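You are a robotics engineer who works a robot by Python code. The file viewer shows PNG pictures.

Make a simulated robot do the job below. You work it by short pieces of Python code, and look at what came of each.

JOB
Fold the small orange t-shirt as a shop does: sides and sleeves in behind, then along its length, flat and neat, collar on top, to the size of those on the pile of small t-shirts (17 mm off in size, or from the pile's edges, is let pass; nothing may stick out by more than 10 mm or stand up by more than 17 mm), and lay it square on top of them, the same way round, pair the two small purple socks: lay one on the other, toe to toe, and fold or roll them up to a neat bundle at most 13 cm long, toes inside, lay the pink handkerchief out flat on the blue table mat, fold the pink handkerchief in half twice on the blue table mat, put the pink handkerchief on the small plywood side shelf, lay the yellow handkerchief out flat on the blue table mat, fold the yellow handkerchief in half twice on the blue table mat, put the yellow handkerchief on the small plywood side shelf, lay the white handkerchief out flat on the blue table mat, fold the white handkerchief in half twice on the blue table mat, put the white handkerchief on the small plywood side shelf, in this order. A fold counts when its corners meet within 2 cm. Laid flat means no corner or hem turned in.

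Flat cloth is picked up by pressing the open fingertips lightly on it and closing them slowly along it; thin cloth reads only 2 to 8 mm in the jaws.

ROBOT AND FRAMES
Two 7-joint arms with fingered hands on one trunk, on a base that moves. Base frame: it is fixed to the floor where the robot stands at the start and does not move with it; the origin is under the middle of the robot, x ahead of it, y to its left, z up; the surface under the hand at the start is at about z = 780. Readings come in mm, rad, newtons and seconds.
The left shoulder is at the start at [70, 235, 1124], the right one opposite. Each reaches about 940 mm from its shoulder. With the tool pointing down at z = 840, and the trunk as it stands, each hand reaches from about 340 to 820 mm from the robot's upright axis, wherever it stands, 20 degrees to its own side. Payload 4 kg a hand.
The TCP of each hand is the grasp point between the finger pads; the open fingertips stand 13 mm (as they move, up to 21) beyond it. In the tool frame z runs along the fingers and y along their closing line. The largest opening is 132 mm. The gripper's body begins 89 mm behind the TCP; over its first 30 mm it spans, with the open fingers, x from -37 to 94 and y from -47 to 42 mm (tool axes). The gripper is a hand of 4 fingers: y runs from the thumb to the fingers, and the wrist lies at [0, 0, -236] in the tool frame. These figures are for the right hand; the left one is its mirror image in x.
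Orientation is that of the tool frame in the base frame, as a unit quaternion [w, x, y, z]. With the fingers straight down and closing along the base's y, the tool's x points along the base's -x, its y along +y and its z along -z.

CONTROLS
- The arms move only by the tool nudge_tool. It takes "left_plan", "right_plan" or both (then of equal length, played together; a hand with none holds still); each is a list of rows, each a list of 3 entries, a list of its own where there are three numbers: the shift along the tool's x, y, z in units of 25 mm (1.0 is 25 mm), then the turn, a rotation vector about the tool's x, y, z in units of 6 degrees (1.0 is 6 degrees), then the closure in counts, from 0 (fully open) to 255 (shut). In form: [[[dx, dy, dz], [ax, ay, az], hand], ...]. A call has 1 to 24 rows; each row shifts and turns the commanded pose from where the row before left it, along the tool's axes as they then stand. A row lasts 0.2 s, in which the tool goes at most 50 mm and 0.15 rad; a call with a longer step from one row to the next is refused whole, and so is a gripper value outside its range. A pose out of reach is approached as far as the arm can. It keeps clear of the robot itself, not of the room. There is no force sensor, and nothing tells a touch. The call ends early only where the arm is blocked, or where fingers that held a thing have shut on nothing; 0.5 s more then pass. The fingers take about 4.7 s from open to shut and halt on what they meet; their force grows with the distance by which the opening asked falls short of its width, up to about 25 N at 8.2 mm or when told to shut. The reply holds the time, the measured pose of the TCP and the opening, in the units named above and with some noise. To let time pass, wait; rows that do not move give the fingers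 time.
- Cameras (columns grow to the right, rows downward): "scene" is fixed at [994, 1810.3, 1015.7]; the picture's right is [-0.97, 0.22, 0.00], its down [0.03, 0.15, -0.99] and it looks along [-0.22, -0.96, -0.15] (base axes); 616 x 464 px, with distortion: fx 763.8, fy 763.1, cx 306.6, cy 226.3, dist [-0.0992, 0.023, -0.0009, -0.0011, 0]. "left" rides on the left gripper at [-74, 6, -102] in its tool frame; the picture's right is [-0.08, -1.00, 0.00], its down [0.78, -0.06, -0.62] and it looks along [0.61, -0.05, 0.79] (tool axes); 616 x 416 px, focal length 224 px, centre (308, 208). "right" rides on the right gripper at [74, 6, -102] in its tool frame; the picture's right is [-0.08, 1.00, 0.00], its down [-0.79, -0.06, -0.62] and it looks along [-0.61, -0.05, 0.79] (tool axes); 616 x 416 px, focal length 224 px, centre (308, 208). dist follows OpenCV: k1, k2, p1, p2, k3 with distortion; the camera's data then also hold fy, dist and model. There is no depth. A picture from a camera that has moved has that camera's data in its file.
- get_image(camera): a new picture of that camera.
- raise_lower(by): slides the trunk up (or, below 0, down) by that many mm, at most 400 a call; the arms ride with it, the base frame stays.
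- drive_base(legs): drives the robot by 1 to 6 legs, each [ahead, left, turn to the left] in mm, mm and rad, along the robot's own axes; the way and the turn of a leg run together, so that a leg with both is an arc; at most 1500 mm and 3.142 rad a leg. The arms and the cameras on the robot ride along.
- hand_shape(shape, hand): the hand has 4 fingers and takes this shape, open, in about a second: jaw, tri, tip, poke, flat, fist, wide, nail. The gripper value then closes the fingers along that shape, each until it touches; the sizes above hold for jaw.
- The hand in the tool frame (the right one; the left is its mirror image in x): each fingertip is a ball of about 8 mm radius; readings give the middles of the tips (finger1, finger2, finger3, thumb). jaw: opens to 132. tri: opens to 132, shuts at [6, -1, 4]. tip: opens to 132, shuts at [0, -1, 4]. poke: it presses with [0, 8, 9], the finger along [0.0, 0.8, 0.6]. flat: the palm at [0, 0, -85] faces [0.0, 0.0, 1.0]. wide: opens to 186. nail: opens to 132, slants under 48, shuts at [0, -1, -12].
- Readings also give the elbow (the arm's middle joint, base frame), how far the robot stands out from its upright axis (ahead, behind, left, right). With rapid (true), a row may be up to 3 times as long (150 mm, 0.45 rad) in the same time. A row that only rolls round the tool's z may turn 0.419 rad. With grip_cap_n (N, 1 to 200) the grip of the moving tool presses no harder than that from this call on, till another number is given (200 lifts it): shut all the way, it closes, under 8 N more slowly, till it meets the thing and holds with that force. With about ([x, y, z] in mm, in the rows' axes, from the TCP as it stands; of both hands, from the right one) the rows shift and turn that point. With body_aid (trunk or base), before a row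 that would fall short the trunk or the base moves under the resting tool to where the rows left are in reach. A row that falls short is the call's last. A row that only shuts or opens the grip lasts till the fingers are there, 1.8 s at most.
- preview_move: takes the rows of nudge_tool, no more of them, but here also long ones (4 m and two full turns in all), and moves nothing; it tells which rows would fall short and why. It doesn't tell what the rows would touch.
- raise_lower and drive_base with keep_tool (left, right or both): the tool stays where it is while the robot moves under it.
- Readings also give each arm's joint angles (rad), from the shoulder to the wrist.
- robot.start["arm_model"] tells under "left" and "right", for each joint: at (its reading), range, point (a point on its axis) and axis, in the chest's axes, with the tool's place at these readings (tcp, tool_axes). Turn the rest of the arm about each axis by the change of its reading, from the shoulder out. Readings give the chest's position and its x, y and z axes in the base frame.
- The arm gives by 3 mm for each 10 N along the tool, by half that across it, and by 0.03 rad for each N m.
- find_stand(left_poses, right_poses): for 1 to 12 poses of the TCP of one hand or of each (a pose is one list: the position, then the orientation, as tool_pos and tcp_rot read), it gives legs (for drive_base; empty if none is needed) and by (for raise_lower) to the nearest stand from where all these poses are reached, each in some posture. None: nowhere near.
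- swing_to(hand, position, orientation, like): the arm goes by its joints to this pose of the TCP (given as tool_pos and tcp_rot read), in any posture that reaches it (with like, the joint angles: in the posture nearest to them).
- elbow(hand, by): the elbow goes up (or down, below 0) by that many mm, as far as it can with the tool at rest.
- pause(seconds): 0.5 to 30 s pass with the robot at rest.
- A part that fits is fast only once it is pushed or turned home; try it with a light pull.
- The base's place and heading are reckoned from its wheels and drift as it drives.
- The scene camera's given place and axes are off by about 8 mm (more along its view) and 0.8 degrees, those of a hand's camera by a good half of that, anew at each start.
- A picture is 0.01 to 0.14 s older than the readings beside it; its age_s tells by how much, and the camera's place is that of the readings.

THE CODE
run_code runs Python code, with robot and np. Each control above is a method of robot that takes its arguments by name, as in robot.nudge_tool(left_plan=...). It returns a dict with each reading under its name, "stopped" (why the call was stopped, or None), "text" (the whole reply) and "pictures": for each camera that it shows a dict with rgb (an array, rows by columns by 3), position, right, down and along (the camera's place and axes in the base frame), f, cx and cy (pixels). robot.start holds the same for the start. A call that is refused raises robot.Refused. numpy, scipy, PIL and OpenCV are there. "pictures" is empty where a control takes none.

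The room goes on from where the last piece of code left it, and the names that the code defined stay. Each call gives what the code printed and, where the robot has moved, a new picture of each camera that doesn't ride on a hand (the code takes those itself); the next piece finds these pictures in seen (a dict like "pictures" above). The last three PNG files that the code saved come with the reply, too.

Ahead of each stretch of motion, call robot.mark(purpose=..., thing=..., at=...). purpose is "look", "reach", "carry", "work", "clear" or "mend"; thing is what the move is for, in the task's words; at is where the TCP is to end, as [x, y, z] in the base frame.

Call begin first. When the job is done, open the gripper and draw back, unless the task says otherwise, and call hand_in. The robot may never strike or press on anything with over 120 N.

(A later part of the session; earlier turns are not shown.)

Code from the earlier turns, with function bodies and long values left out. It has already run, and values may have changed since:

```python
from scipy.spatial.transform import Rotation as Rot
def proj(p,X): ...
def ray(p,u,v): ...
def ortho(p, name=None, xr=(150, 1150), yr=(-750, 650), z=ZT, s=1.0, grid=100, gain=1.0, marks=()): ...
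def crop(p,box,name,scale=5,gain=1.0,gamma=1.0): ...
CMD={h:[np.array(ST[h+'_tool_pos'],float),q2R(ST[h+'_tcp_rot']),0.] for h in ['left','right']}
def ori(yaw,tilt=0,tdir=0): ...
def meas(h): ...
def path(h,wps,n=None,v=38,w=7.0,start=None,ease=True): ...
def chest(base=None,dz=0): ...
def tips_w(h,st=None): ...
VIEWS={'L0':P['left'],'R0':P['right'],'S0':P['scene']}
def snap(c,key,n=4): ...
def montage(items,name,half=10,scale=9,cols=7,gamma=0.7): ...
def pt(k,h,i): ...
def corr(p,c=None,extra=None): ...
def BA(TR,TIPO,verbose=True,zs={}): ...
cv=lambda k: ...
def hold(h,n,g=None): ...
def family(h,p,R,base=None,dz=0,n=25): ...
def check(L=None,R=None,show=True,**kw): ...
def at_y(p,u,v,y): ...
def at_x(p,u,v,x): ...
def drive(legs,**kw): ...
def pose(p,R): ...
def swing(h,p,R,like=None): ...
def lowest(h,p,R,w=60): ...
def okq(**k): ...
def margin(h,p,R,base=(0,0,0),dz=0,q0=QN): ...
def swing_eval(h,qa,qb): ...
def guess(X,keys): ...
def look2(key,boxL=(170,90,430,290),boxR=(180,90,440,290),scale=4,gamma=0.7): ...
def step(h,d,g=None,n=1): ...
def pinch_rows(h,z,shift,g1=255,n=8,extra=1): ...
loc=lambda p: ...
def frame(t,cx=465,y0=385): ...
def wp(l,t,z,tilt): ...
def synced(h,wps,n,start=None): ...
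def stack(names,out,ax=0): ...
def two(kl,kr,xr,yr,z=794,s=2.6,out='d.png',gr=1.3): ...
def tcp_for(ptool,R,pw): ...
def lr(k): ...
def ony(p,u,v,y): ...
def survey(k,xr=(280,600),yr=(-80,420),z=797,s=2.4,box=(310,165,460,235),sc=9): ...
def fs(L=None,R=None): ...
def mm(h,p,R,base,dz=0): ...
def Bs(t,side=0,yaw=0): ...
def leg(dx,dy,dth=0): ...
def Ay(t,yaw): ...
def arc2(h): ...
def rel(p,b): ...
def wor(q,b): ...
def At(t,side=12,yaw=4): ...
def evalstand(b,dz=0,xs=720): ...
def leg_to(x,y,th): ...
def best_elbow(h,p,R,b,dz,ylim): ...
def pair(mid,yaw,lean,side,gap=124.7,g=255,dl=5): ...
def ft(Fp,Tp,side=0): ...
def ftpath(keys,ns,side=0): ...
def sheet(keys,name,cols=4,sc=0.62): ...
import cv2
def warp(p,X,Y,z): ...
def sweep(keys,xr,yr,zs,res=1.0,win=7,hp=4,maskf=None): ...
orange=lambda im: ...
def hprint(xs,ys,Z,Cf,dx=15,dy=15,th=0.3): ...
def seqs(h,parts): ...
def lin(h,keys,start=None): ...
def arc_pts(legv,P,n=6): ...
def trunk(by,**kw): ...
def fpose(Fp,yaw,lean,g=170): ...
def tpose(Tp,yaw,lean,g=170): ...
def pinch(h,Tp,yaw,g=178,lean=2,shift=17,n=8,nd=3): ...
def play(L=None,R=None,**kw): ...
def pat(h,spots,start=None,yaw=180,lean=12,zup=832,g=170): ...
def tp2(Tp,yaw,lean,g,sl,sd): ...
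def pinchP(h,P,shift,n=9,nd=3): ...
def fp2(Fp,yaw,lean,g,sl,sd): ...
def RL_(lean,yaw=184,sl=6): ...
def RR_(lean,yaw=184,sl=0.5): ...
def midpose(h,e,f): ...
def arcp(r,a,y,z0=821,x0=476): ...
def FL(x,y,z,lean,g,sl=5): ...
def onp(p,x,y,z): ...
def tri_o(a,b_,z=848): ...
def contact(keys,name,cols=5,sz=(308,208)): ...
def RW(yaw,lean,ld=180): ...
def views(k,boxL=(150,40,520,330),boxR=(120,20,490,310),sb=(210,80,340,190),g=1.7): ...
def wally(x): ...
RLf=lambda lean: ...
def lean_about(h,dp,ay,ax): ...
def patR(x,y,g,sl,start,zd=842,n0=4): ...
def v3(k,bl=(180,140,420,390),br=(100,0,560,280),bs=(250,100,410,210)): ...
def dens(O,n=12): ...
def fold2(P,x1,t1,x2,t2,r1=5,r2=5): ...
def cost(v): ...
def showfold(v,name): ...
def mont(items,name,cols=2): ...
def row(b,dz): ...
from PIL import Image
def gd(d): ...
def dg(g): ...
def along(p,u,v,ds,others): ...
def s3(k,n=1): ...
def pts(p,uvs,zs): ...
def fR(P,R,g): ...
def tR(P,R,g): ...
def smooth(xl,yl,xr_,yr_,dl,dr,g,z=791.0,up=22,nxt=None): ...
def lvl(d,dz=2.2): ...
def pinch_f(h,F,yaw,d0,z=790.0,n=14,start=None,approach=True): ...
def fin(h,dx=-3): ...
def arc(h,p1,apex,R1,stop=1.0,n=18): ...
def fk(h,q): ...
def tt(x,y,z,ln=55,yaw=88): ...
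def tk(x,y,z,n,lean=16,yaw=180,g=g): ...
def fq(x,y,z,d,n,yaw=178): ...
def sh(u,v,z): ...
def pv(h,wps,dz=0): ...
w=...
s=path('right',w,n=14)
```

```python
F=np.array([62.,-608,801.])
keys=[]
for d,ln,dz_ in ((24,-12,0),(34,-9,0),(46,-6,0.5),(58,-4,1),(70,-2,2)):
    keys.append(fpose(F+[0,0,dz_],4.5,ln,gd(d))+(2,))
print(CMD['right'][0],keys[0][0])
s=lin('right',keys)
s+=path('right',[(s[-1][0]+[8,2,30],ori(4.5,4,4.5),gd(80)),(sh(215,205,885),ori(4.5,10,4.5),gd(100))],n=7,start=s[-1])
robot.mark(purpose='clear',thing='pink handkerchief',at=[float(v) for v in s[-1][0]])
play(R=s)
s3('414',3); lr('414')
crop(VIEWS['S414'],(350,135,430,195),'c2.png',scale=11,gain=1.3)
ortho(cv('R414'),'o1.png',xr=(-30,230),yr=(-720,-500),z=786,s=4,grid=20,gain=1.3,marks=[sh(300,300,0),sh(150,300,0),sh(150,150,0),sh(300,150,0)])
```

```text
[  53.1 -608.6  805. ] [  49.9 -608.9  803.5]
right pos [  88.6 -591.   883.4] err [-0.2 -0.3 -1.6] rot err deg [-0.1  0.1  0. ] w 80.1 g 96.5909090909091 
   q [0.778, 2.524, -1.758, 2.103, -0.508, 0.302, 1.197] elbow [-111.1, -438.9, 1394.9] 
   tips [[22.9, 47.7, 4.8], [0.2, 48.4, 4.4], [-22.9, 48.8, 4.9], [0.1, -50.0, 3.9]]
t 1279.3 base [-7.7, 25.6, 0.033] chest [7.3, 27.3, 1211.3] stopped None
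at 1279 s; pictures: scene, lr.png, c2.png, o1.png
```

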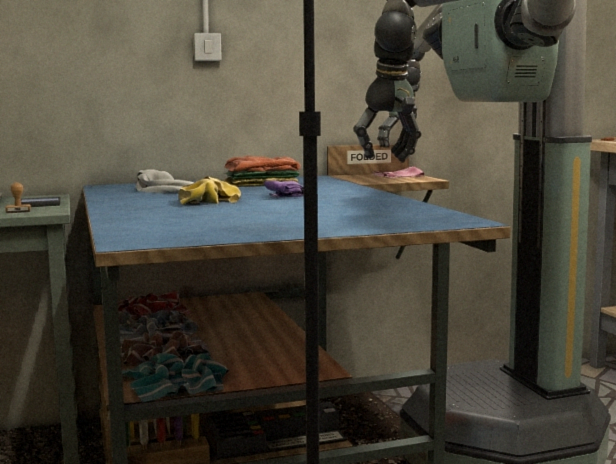

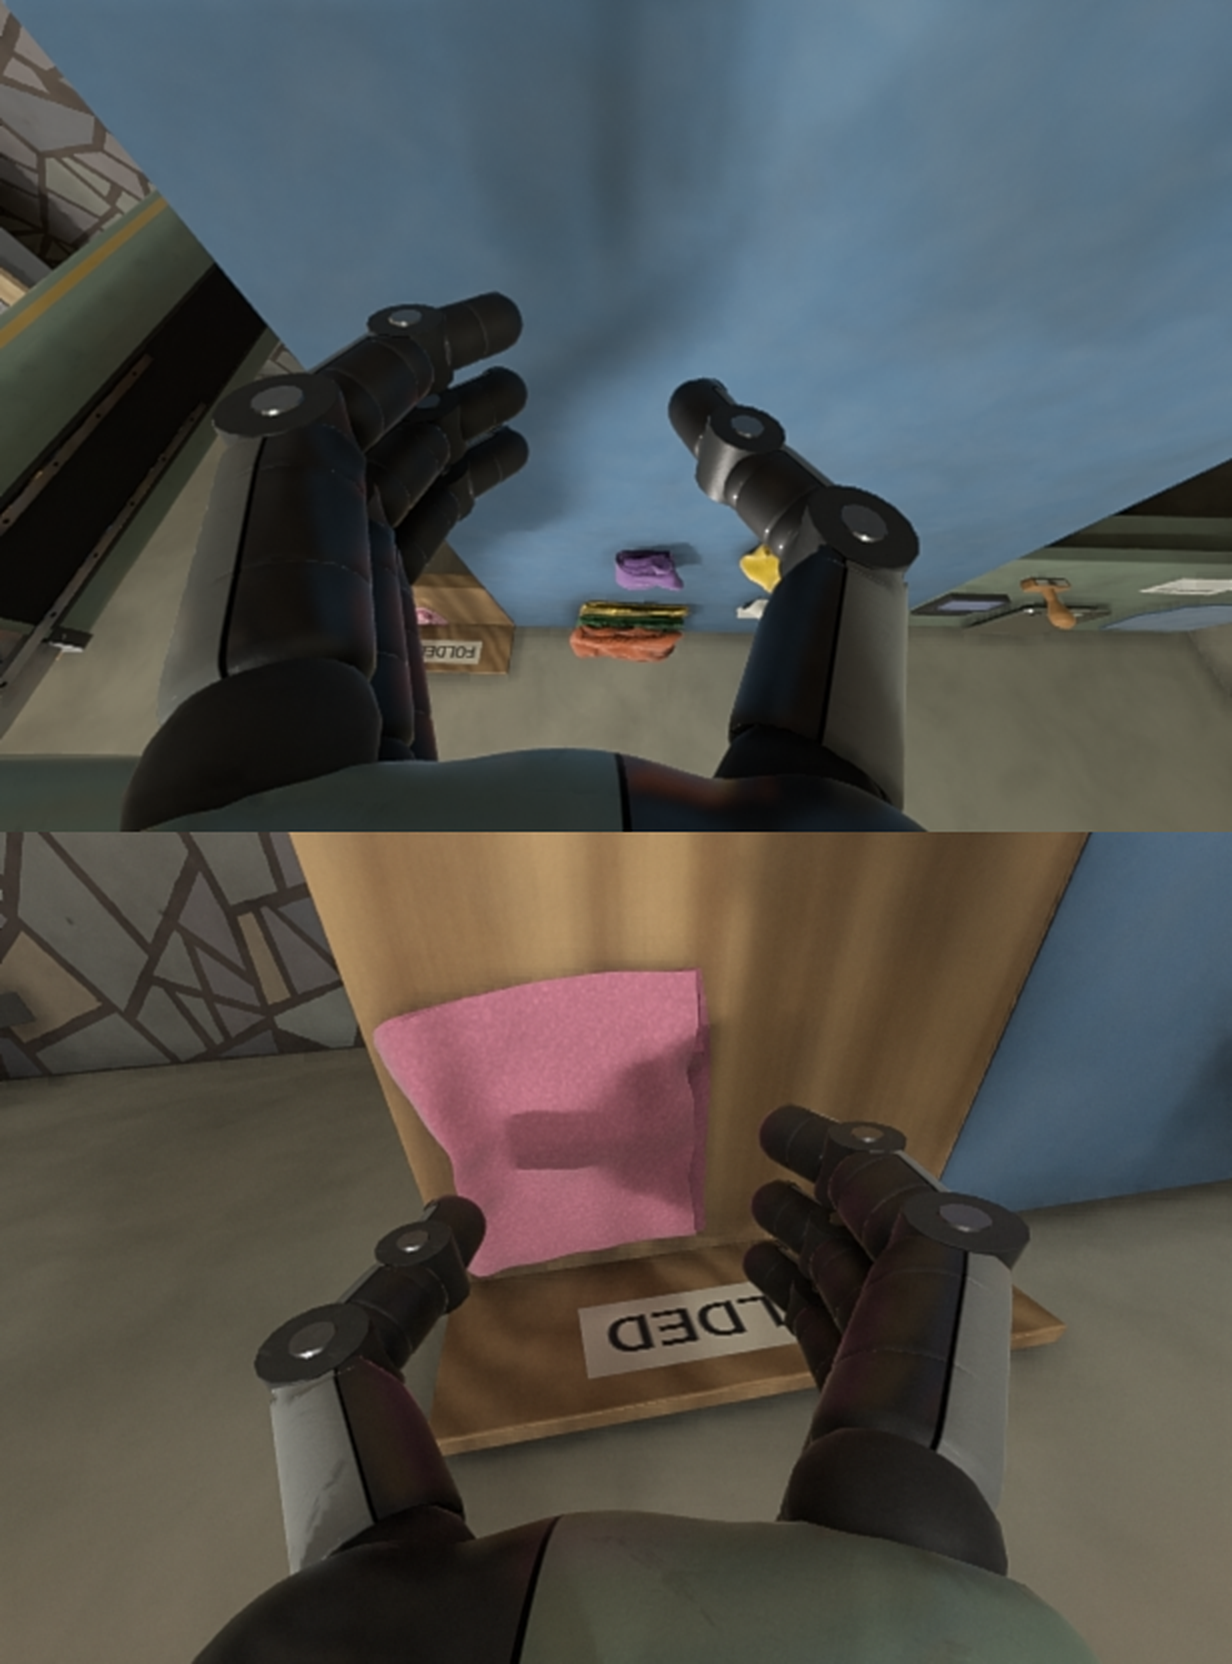

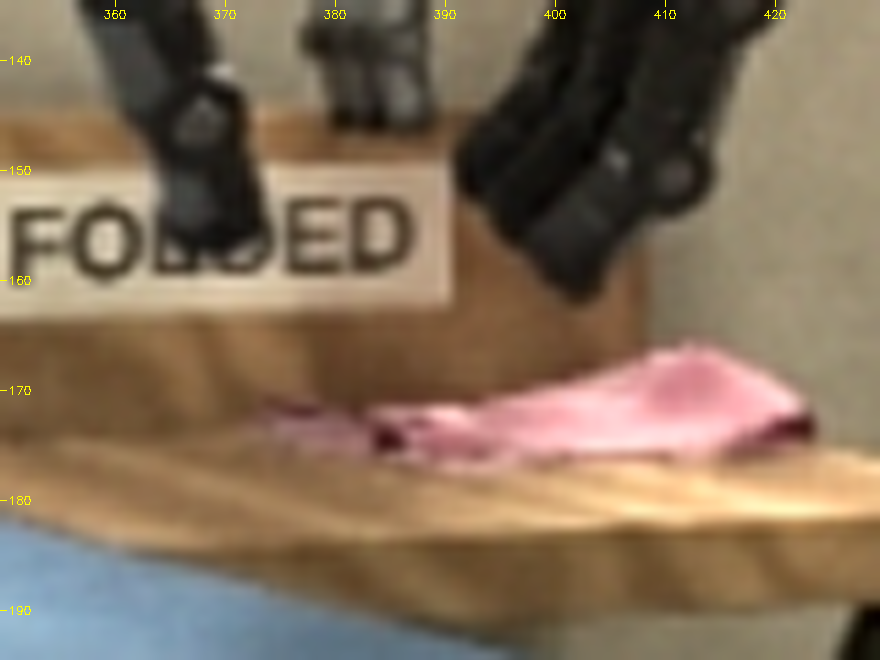

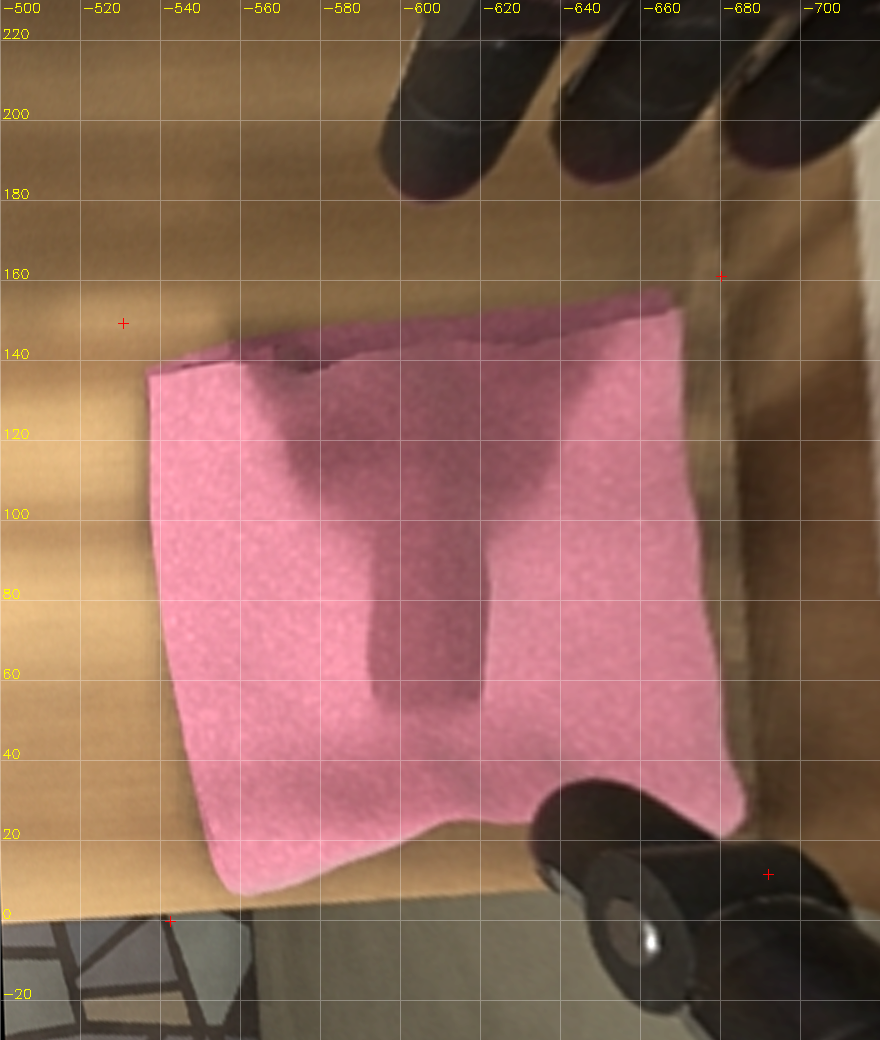

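```python
g_=gd(100)
a=tpose((37,-611,828),4.5,12,g_)
s=path('right',[a],n=4)+lin('right',[tk(36,-611,802,2,12,4.5,g_),tk(36,-611,795,2,12,4.5,g_),tk(36,-611,795,4,12,4.5,g_),tk(37,-611,815,2,12,4.5,g_)],start=a)
s+=path('right',[(sh(190,195,880),ori(4.5,12,4.5),g_)],n=5,start=s[-1])
robot.mark(purpose='work',thing='pink handkerchief',at=[float(v) for v in tpose((36,-611,795),4.5,12,g_)[0]])
play(R=s)
s3('415',3)
crop(VIEWS['S415'],(350,135,430,195),'c2.png',scale=11,gain=1.3)
ortho(cv('R415'),'o1.png',xr=(-30,230),yr=(-720,-500),z=786,s=4,grid=20,gain=1.3,marks=[sh(300,300,0),sh(150,300,0),sh(150,150,0),sh(300,150,0)])
crop(VIEWS['S415'],(125,150,310,215),'c3.png',scale=7,gain=1.3)
```

```text
right pos [ 112.3 -578.8  878.2] err [-0.6  0.  -1.8] rot err deg [ 0.   0.1 -0.1] w 82.2 g 96.5909090909091 
   q [0.81, 2.512, -1.74, 2.142, -0.506, 0.264, 1.234] elbow [-113.9, -442.1, 1385.8] 
   tips [[22.9, 47.7, 4.8], [0.2, 48.4, 4.4], [-22.9, 48.8, 4.9], [0.2, -51.6, 3.8]]
t 1283.5 base [-7.8, 25.6, 0.033] chest [7.2, 27.3, 1210.1] stopped None
at 1284 s; pictures: scene, c2.png, o1.png, c3.png
```

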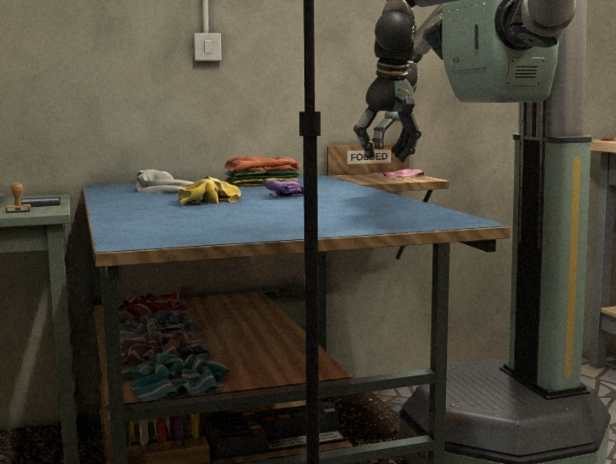

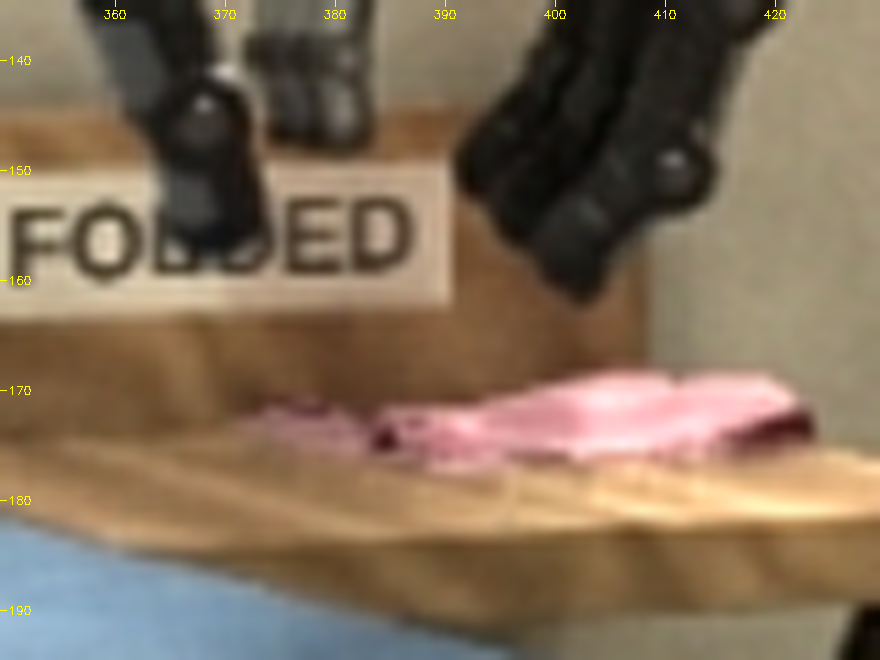

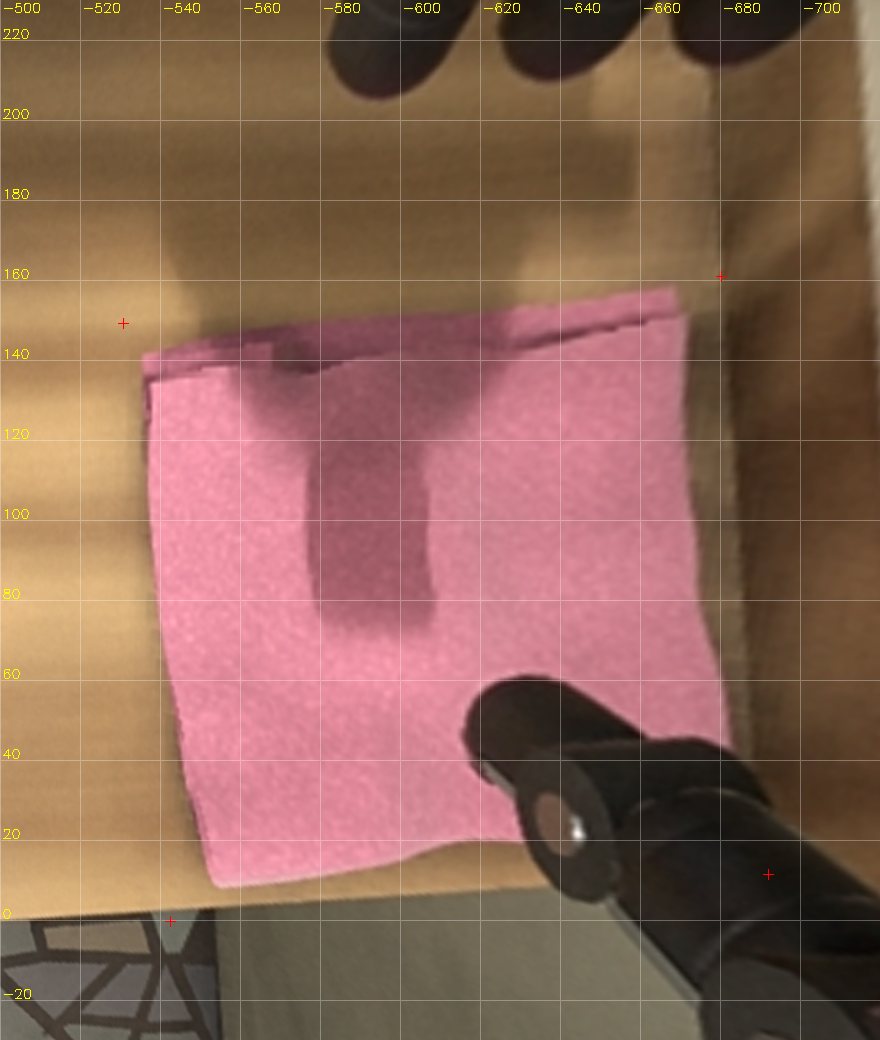

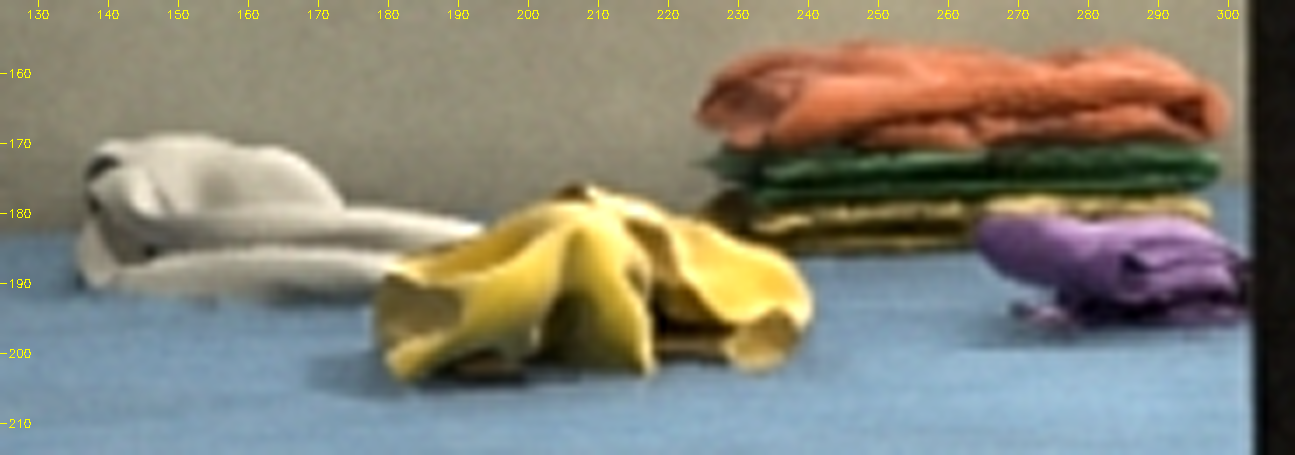

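```python
best=[]
for k,v in VIEWS.items():
    if k[0] in 'RL' and k[1:].isdigit() and int(k[1:])>=200:
        rgb=v['rgb'].astype(int); m=(rgb[...,0]>110)&(rgb[...,1]>90)&(rgb[...,2]<0.45*rgb[...,1])&(rgb[...,1]>0.72*rgb[...,0])
        uv=proj(cv(k),np.array([780,-90,800.]))
        if np.isfinite(uv).all() and 0<uv[0]<616 and 0<uv[1]<416:
            u,w_=int(uv[0]),int(uv[1]); n=m[max(0,w_-70):w_+70,max(0,u-70):u+70].sum()
            best.append((int(n),k,(u,w_)))
best.sort(reverse=True); print(best[:14])
tiles=[]
for n,k,(u,w_) in [best[i] for i in (0,2,4,6,9,13)]:
    im=np.pad(VIEWS[k]['rgb'],((70,70),(70,70),(0,0)))[w_:w_+140,u:u+140].astype(np.uint8)
    im=cv2.resize(im,None,fx=3,fy=3,interpolation=cv2.INTER_CUBIC); cv2.putText(im,k+str(VIEWS[k]['position'].round() if hasattr(VIEWS[k]['position'],'round') else ''),(4,14),0,0.5,(255,255,255),1); tiles.append(im)
Image.fromarray(np.vstack([np.hstack(tiles[:3]),np.hstack(tiles[3:])])).save('m.png')
```

```text
[(9494, 'L240', (518, 152)), (8249, 'R241', (194, 110)), (7870, 'L205', (487, 172)), (7459, 'L234', (576, 145)), (7204, 'R300', (194, 110)), (6946, 'L236', (594, 65)), (6866, 'L209', (589, 135)), (6576, 'L237', (600, 123)), (5022, 'R218', (610, 137)), (4942, 'R217', (609, 137)), (4910, 'R309', (187, 45)), (4898, 'R307', (187, 45)), (4652, 'R221', (595, 21)), (4135, 'L219', (496, 198))]
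at 1284 s; pictures: m.png
```

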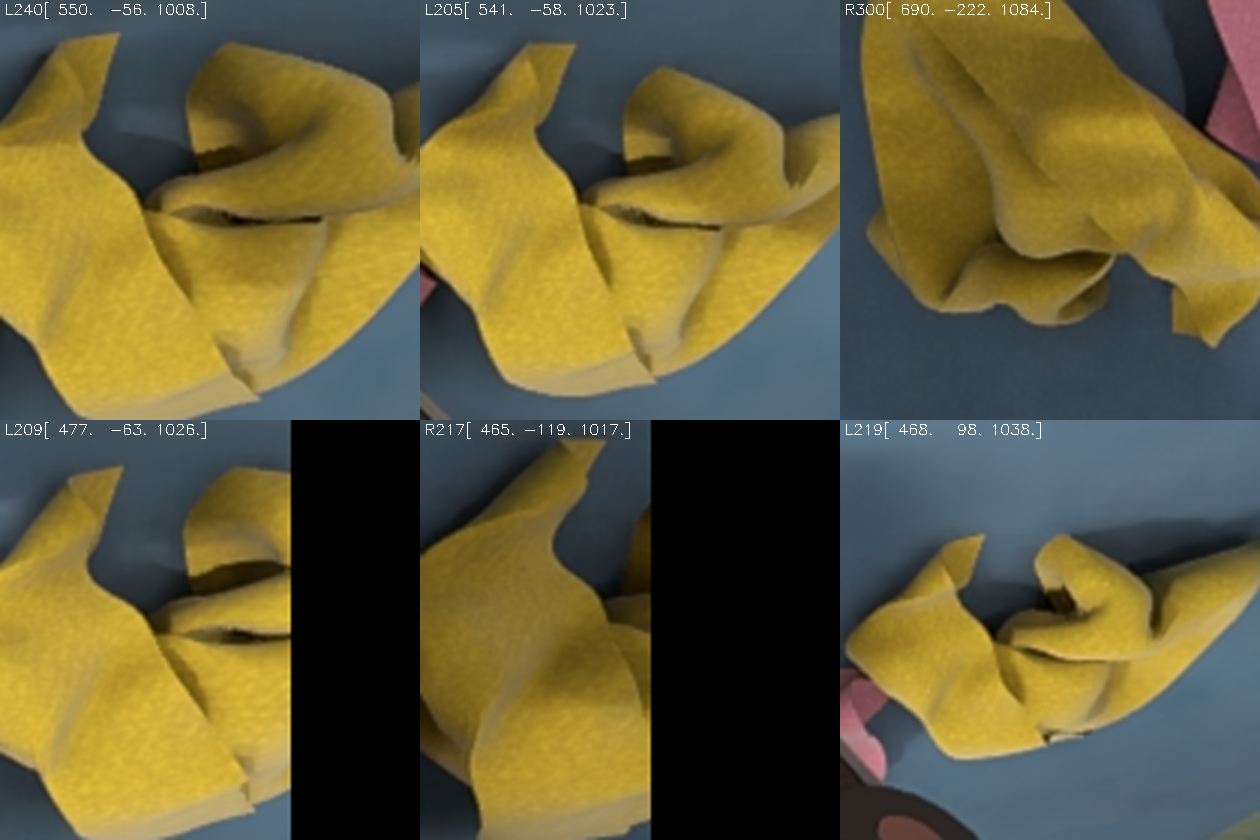

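```python
lb=[b for b in best if int(b[1][1:])>=305]; print(lb[:30])
tiles=[]
seenpos=[]
for n,k,(u,w_) in lb:
    p=np.array(VIEWS[k]['position'])
    if any(np.linalg.norm(p-q)<40 for q in seenpos): continue
    seenpos.append(p)
    im=np.pad(VIEWS[k]['rgb'],((70,70),(70,70),(0,0)))[w_:w_+140,u:u+140].astype(np.uint8)
    im=cv2.resize(im,None,fx=3,fy=3,interpolation=cv2.INTER_CUBIC); cv2.putText(im,k+str(p.round()),(4,14),0,0.5,(255,255,255),1); tiles.append(im)
    if len(tiles)==9: break
Image.fromarray(np.vstack([np.hstack(tiles[:3]),np.hstack(tiles[3:6]),np.hstack(tiles[6:9])])).save('m.png')
```

```text
[(4910, 'R309', (187, 45)), (4898, 'R307', (187, 45)), (4045, 'L313', (402, 27)), (3705, 'L312', (400, 33)), (3423, 'L341', (546, 201)), (3414, 'L343', (546, 201)), (3410, 'L342', (546, 201)), (3281, 'R331', (23, 172)), (3280, 'R328', (23, 172)), (3279, 'R327', (24, 172)), (3220, 'R329', (23, 172)), (3180, 'R332', (23, 171)), (3168, 'R330', (23, 171)), (2983, 'R357', (130, 355)), (2846, 'R358', (136, 354)), (2822, 'L324', (546, 386)), (2796, 'L325', (546, 386)), (2610, 'L322', (535, 377)), (2606, 'L306', (368, 280)), (2593, 'L305', (368, 280)), (2516, 'R408', (139, 341)), (2475, 'R407', (140, 339)), (2418, 'R333', (66, 186)), (2416, 'R406', (142, 337)), (2412, 'L317', (595, 374)), (2399, 'R334', (66, 186)), (2369, 'L330', (59, 366)), (2360, 'R335', (66, 186)), (2324, 'L331', (68, 366)), (2313, 'L332', (85, 357))]
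at 1284 s; pictures: m.png
```

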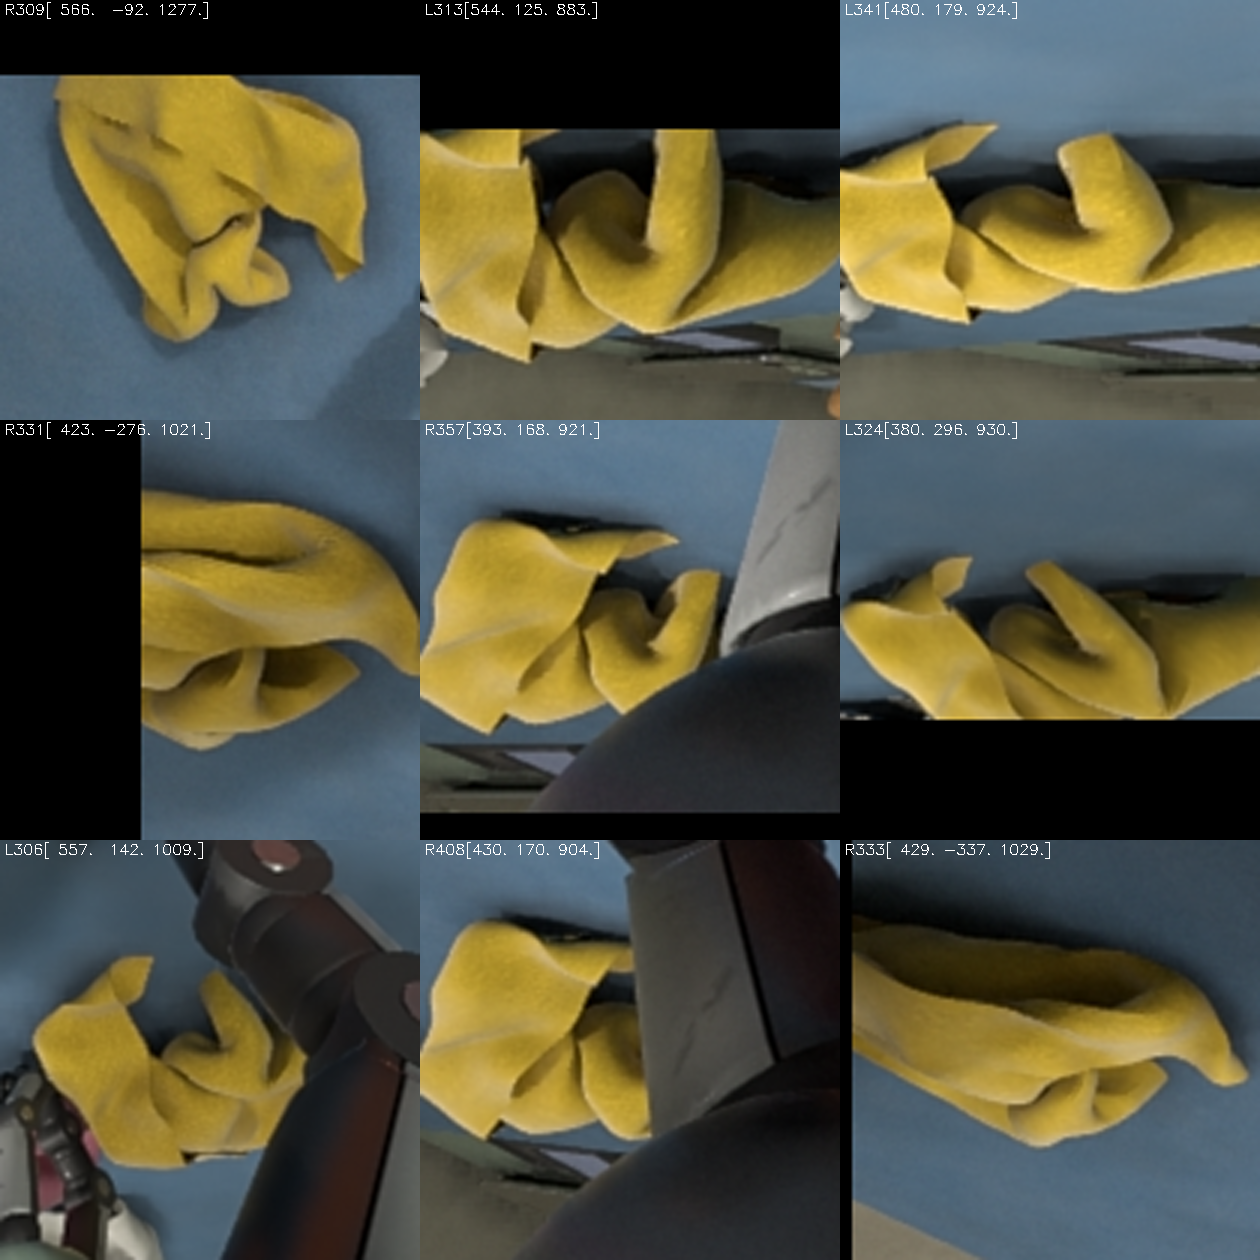

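```python
def T3(*obs):
    A=np.zeros((3,3)); b=np.zeros(3); rs=[]
    for k,u,v in obs:
        c=cv(k); d=ray(c,u,v); d=d/np.linalg.norm(d); p=np.array(c['position'],float); M=np.eye(3)-np.outer(d,d); A+=M; b+=M@p; rs.append((M,p))
    X=np.linalg.solve(A,b); return X.round(1),[round(float(np.linalg.norm(M@(X-p))),1) for M,p in rs]
print(T3(('L341',528.3,172.7),('R357',146,325),('L306',348.7,249.3),('L240',488,93),('R300',235,151)))
print(T3(('L341',519.3,238.3),('R357',83.3,389.3),('L240',534.7,215.3)))
ortho(cv('R300'),'_a.png',xr=(660,900),yr=(-240,20),z=800,s=2.6,grid=50,gain=1.4); ortho(cv('L240'),'_b.png',xr=(660,900),yr=(-240,20),z=800,s=2.6,grid=50,gain=1.2)
Image.fromarray(np.hstack([np.array(Image.open('_a.png')),np.array(Image.open('_b.png'))])).save('m.png')
```

```text
(array([722.8, -53.3, 784.2]), [1.1, 3.2, 1.8, 1.8, 0.6])
(array([ 787.6, -131.7,  843.7]), [3.7, 5.0, 7.5])
at 1284 s; pictures: _a.png, _b.png, m.png
```

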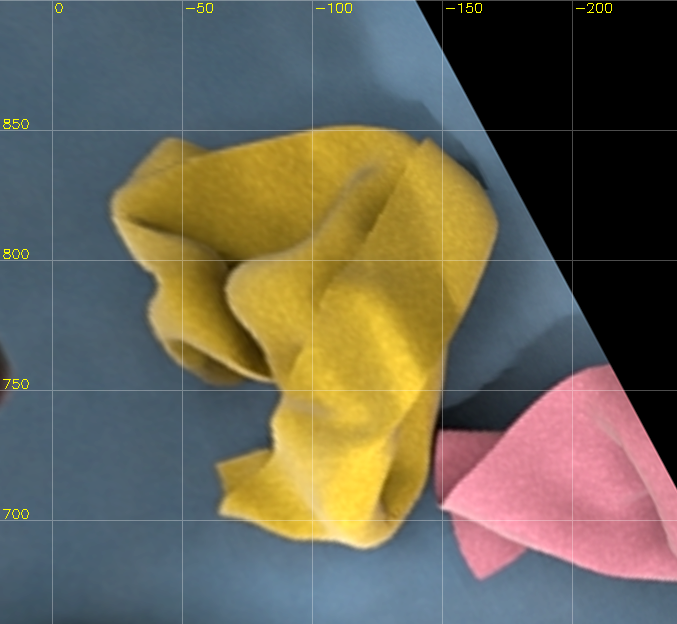

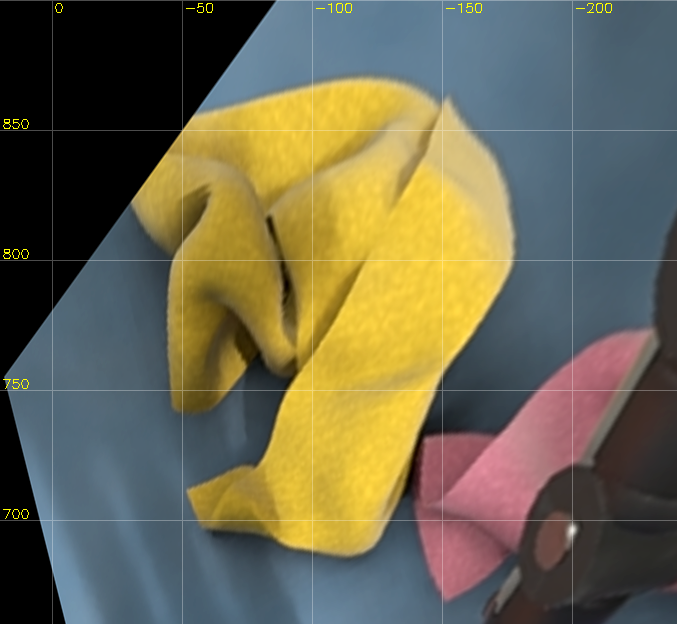

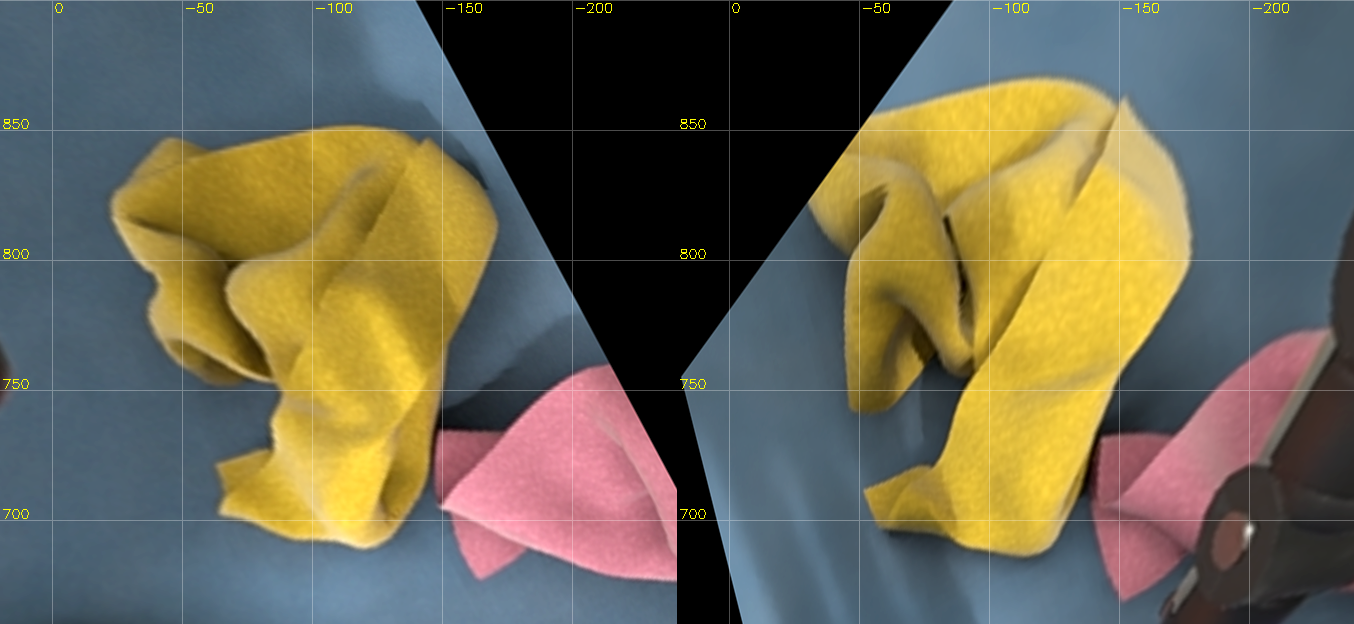

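```python
B=(-7.8,25.6,0.033)
for dz in (0,-60):
  for yaw in (10,30,90,170,190,270):
    out=[]
    for t,td in ((0,0),(8,10),(15,10)):
        r=margin('right',(711,-68,797),ori(yaw,t,td),base=B,dz=dz); out.append(f"{t}:{r[0]:.2f} q4={r[1][3]:.2f}")
    print('R',dz,yaw,out)
for dz in (0,-60):
  for yaw in (170,190):
    out=[]
    for t,td in ((0,0),(10,335),(20,335),(15,0)):
        r=margin('left',(711,-68,797),ori(yaw,t,td),base=B,dz=dz); out.append(f"{t}:{r[0]:.2f} q4={r[1][3]:.2f}")
    print('L',dz,yaw,out)
print([ (k,np.array(VIEWS[k]['position']).round()) for k in VIEWS if k[1:].isdigit() and 300<=int(k[1:])<=322 and k[0]!='S'])
```

```text
R 0 10 ['0:0.10 q4=0.41', '8:0.34 q4=0.80', '15:0.35 q4=1.02']
R 0 30 ['0:0.10 q4=0.41', '8:0.35 q4=0.81', '15:0.35 q4=1.02']
R 0 90 ['0:0.11 q4=0.41', '8:0.35 q4=0.81', '15:0.35 q4=1.02']
R 0 170 ['0:0.11 q4=0.41', '8:0.42 q4=0.84', '15:0.46 q4=1.07']
R 0 190 ['0:0.11 q4=0.41', '8:0.41 q4=0.84', '15:0.45 q4=1.06']
R 0 270 ['0:0.11 q4=0.41', '8:0.35 q4=0.88', '15:0.35 q4=1.11']
R -60 10 ['0:0.21 q4=0.51', '8:0.35 q4=0.93', '15:0.35 q4=1.13']
R -60 30 ['0:0.21 q4=0.51', '8:0.35 q4=0.93', '15:0.35 q4=1.13']
R -60 90 ['0:0.21 q4=0.52', '8:0.35 q4=0.93', '15:0.35 q4=1.13']
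R -60 170 ['0:0.21 q4=0.52', '8:0.35 q4=0.93', '15:0.38 q4=1.14']
R -60 190 ['0:0.21 q4=0.52', '8:0.35 q4=0.93', '15:0.38 q4=1.14']
R -60 270 ['0:0.21 q4=0.52', '8:0.35 q4=0.97', '15:0.35 q4=1.20']
L 0 170 ['0:-0.65 q4=0.53', '10:-0.26 q4=0.56', '20:0.09 q4=0.54', '15:-0.25 q4=0.55']
L 0 190 ['0:-0.65 q4=0.53', '10:-0.26 q4=0.56', '20:0.09 q4=0.54', '15:-0.25 q4=0.55']
L -60 170 ['0:-0.57 q4=0.59', '10:-0.18 q4=0.62', '20:0.15 q4=0.58', '15:-0.17 q4=0.60']
L -60 190 ['0:-0.57 q4=0.59', '10:-0.18 q4=0.62', '20:0.15 q4=0.58', '15:-0.17 q4=0.60']
[('R300', array([ 690., -222., 1084.])), ('L300', array([ 558.,  142., 1009.])), ('R301', array([ 668., -231.,  909.])), ('L301', array([ 558.,  142., 1008.])), ('R302', array([ 678., -233.,  901.])), ('L302', array([ 558.,  142., 1009.])), ('R303', array([ 694., -238.,  898.])), ('L303', array([ 558.,  142., 1009.])), ('R304', array([ 669., -238.,  936.])), ('L304', array([ 558.,  142., 1008.])), ('R305', array([ 684., -241.,  902.])), ('L305', array([ 557.,  142., 1009.])), ('R306', array([ 680., -238.,  898.])), ('L306', array([ 557.,  142., 1009.])), ('R307', array([ 566.,  -92., 1277.])), ('L307', array([563., 371., 941.])), ('R309', array([ 566.,  -92., 1277.])), ('L309', array([563., 371., 941.])), ('R310', array([ 499.,  -31., 1277.])), ('L310', array([490., 218., 906.])), ('R311', array([ 499.,  -31., 1277.])), ('L311', array([490., 218., 906.])), ('R312', array([ 499.,  -31., 1277.])), ('L312', array([527., 143., 884.])), ('R313', array([ 499.,  -32., 1277.])), ('L313', array([544., 125., 883.])), ('R314', array([ 499.,  -32., 1277.])), ('L314', array([608., 128., 882.])), ('R315', array([ 499.,  -32., 1277.])), ('L315', array([603., 128., 885.])), ('R316', array([ 616., -133., 1152.])), ('L316', array([ 618.,  307., 1193.])),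 ('R317', array([411., -86., 902.])), ('L317', array([386., 292., 903.])), ('R318', array([ 463.,  -94., 1025.])), ('L318', array([ 463.,  315., 1027.])), ('R319', array([606., -60., 920.])), ('L319', array([607., 313., 921.])), ('R320', array([604., -60., 897.])), ('L320', array([594., 314., 897.])), ('R321', array([588., -61., 924.])), ('L321', array([576., 314., 925.])), ('R322', array([390., -81., 911.])), ('L322', array([379., 295., 913.]))]
at 1284 s; pictures: none, as the robot has not moved
```

```python
def pose_of(k):
    v=VIEWS[k]; Cw=np.array([v['right'],v['down'],v['along']],float).T
    if k[0]=='L': Ct=np.array([[-0.08,-1,0],[0.78,-0.06,-0.62],[0.61,-0.05,0.79]]).T; o=np.array([-74,6,-102.])
    else: Ct=np.array([[-0.08,1,0],[-0.79,-0.06,-0.62],[-0.61,-0.05,0.79]]).T; o=np.array([74,6,-102.])
    R=Rot.from_matrix(Cw@np.linalg.inv(Ct)); p=np.array(v['position'])-R.apply(o)
    return p,R
def desc(p,R):
    z=R.apply([0,0,1]); t=np.degrees(np.arccos(-z[2])); td=np.degrees(np.arctan2(z[1],z[0]))%360
    R0=ori(0,t,td)*ori(0).inv(); y=(R0.inv()*R).apply([0,1,0])
    return f"p={p.round()} yaw={np.degrees(np.arctan2(y[1],y[0]))%360:.0f} tilt={t:.0f} tdir={td:.0f}"
for k in ('R303','R306','R307','R310','L307','L310','L312','L313','L314','L315','L316','R316','L317','R317','L318','R318','L319','R319'): print(k,desc(*pose_of(k)))
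ims=[VIEWS[k]['rgb'] for k in ('L310','L312','L313','L314','L315','L316')]
Image.fromarray(np.vstack([np.hstack(ims[:2]),np.hstack(ims[2:4]),np.hstack(ims[4:])]).astype(np.uint8)).save('m.png')
ims=[VIEWS[k]['rgb'][30:230,200:400] for k in ('S307','S310','S312','S314','S315','S316') if k in VIEWS]
Image.fromarray(np.vstack([np.hstack(ims[:3]),np.hstack(ims[-3:])]).astype(np.uint8)).resize((1200,800),Image.LANCZOS).save('m2.png')
```

```text
R303 p=[ 705. -165.  796.] yaw=174 tilt=1 tdir=173
R306 p=[ 712. -171.  796.] yaw=161 tilt=2 tdir=339
R307 p=[ 572.  -18. 1175.] yaw=180 tilt=0 tdir=22
R310 p=[ 573.  -18. 1175.] yaw=105 tilt=0 tdir=317
L307 p=[569. 246. 959.] yaw=180 tilt=62 tdir=270
L310 p=[545. 111. 945.] yaw=204 tilt=72 tdir=294
L312 p=[586.  44. 934.] yaw=208 tilt=78 tdir=298
L313 p=[604.  26. 934.] yaw=208 tilt=78 tdir=298
L314 p=[598.  13. 934.] yaw=172 tilt=78 tdir=262
L315 p=[593.  13. 936.] yaw=172 tilt=78 tdir=262
L316 p=[ 624.  216. 1105.] yaw=180 tilt=10 tdir=269
R316 p=[ 622.  -16. 1105.] yaw=180 tilt=32 tdir=90
L317 p=[384. 218. 801.] yaw=174 tilt=0 tdir=222
R317 p=[385. -16. 800.] yaw=205 tilt=0 tdir=24
L318 p=[469. 240. 925.] yaw=180 tilt=0 tdir=239
R318 p=[469. -19. 923.] yaw=180 tilt=0 tdir=52
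L319 p=[620. 239. 820.] yaw=180 tilt=4 tdir=358
R319 p=[619.  14. 819.] yaw=180 tilt=4 tdir=356
at 1284 s; pictures: m.png, m2.png
```

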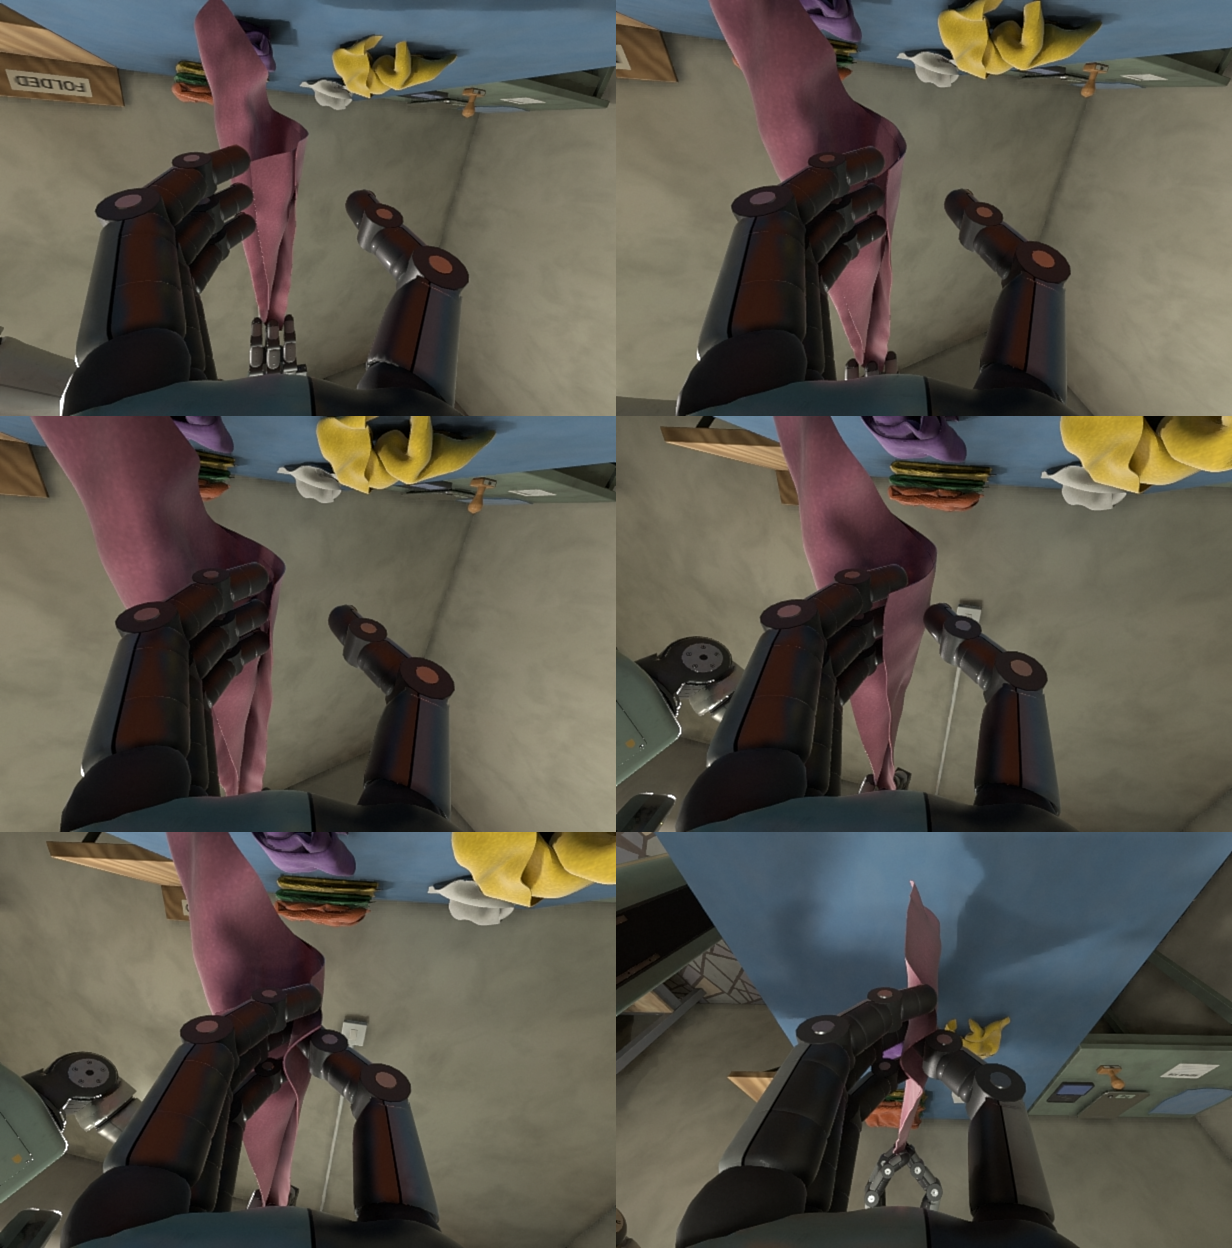

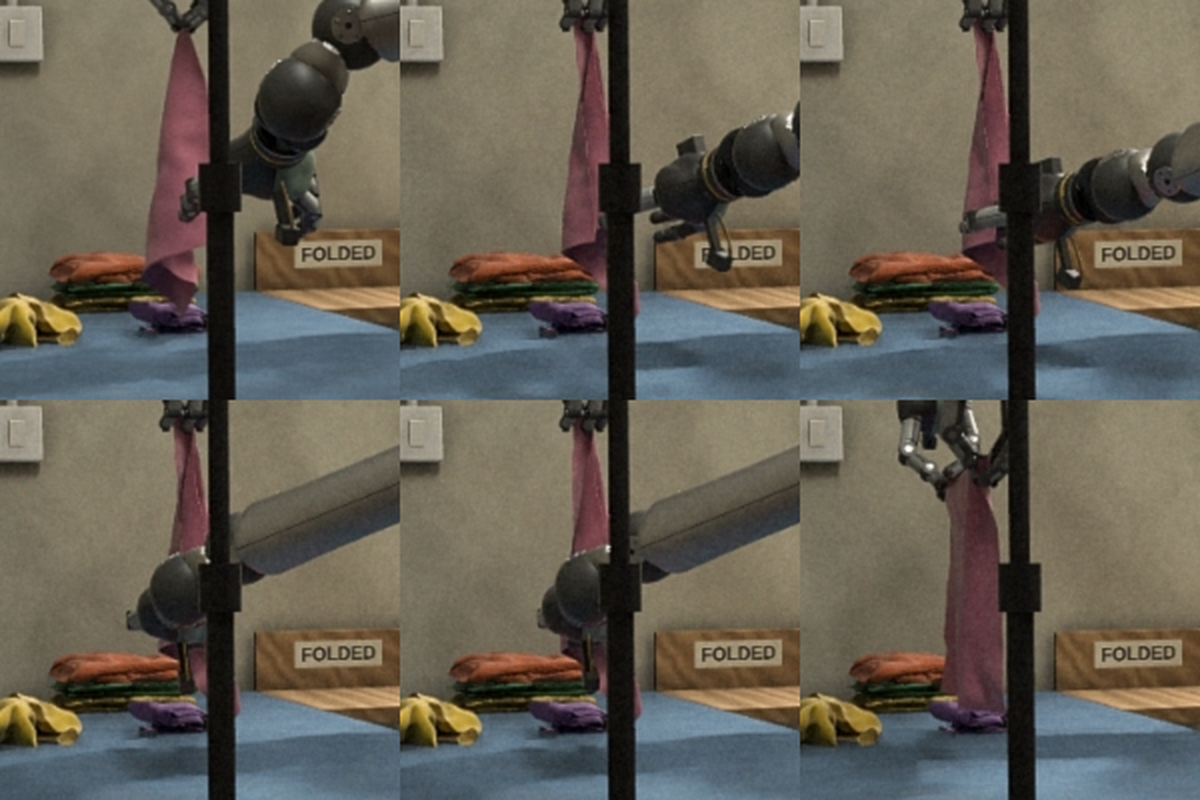

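```python
gh=gd(62)
w=[((250,-510,935),ori(12,15,12),gh),((385,-330,950),ori(50,14,40),gh),((550,-165,935),ori(115,10,10),gh),((690,-78,872),ori(178,7,0),gh)]
print(pv('right',w))
sR=path('right',w,n=24)
sL=path('left',[((569,246,959),ori(180,62,270),gd(70))],n=20)
print(check(L=sL+[sL[-1]]*4,R=sR,show=True))
robot.mark(purpose='reach',thing='yellow handkerchief',at=[711,-68,797])
play(L=sL,R=sR)
s3('420',3); lr('420')
ortho(cv('R420'),'o1.png',xr=(640,880),yr=(-200,40),z=795,s=4,grid=20,gain=1.3)
```

```text
every row is in reach
every row is in reach
True
right hand would fall short: row 6, 7, 8, 9, 10, 11, 12, 13, 14, 15, 16 (row 6: joint 1, 2 at its end (1 is at the shoulder); short by 9.0 mm and 0.035 rad; another posture of the arm reaches the last pose; with body_aid the robot looks for a place from which the rows are in reach)
Traceback (most recent call last):
  File "code513", line 8, in <module>
    play(L=sL,R=sR)
    ~~~~^^^^^^^^^^^
  File "code184", line 12, in play
    return _play0(L=O.get('left'),R=O.get('right'),**kw)
  File "code12", line 16, in play
    raise RuntimeError('not run: preview fails at chunk %d'%i)
RuntimeError: not run: preview fails at chunk 24
at 1290 s; pictures: scene
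```

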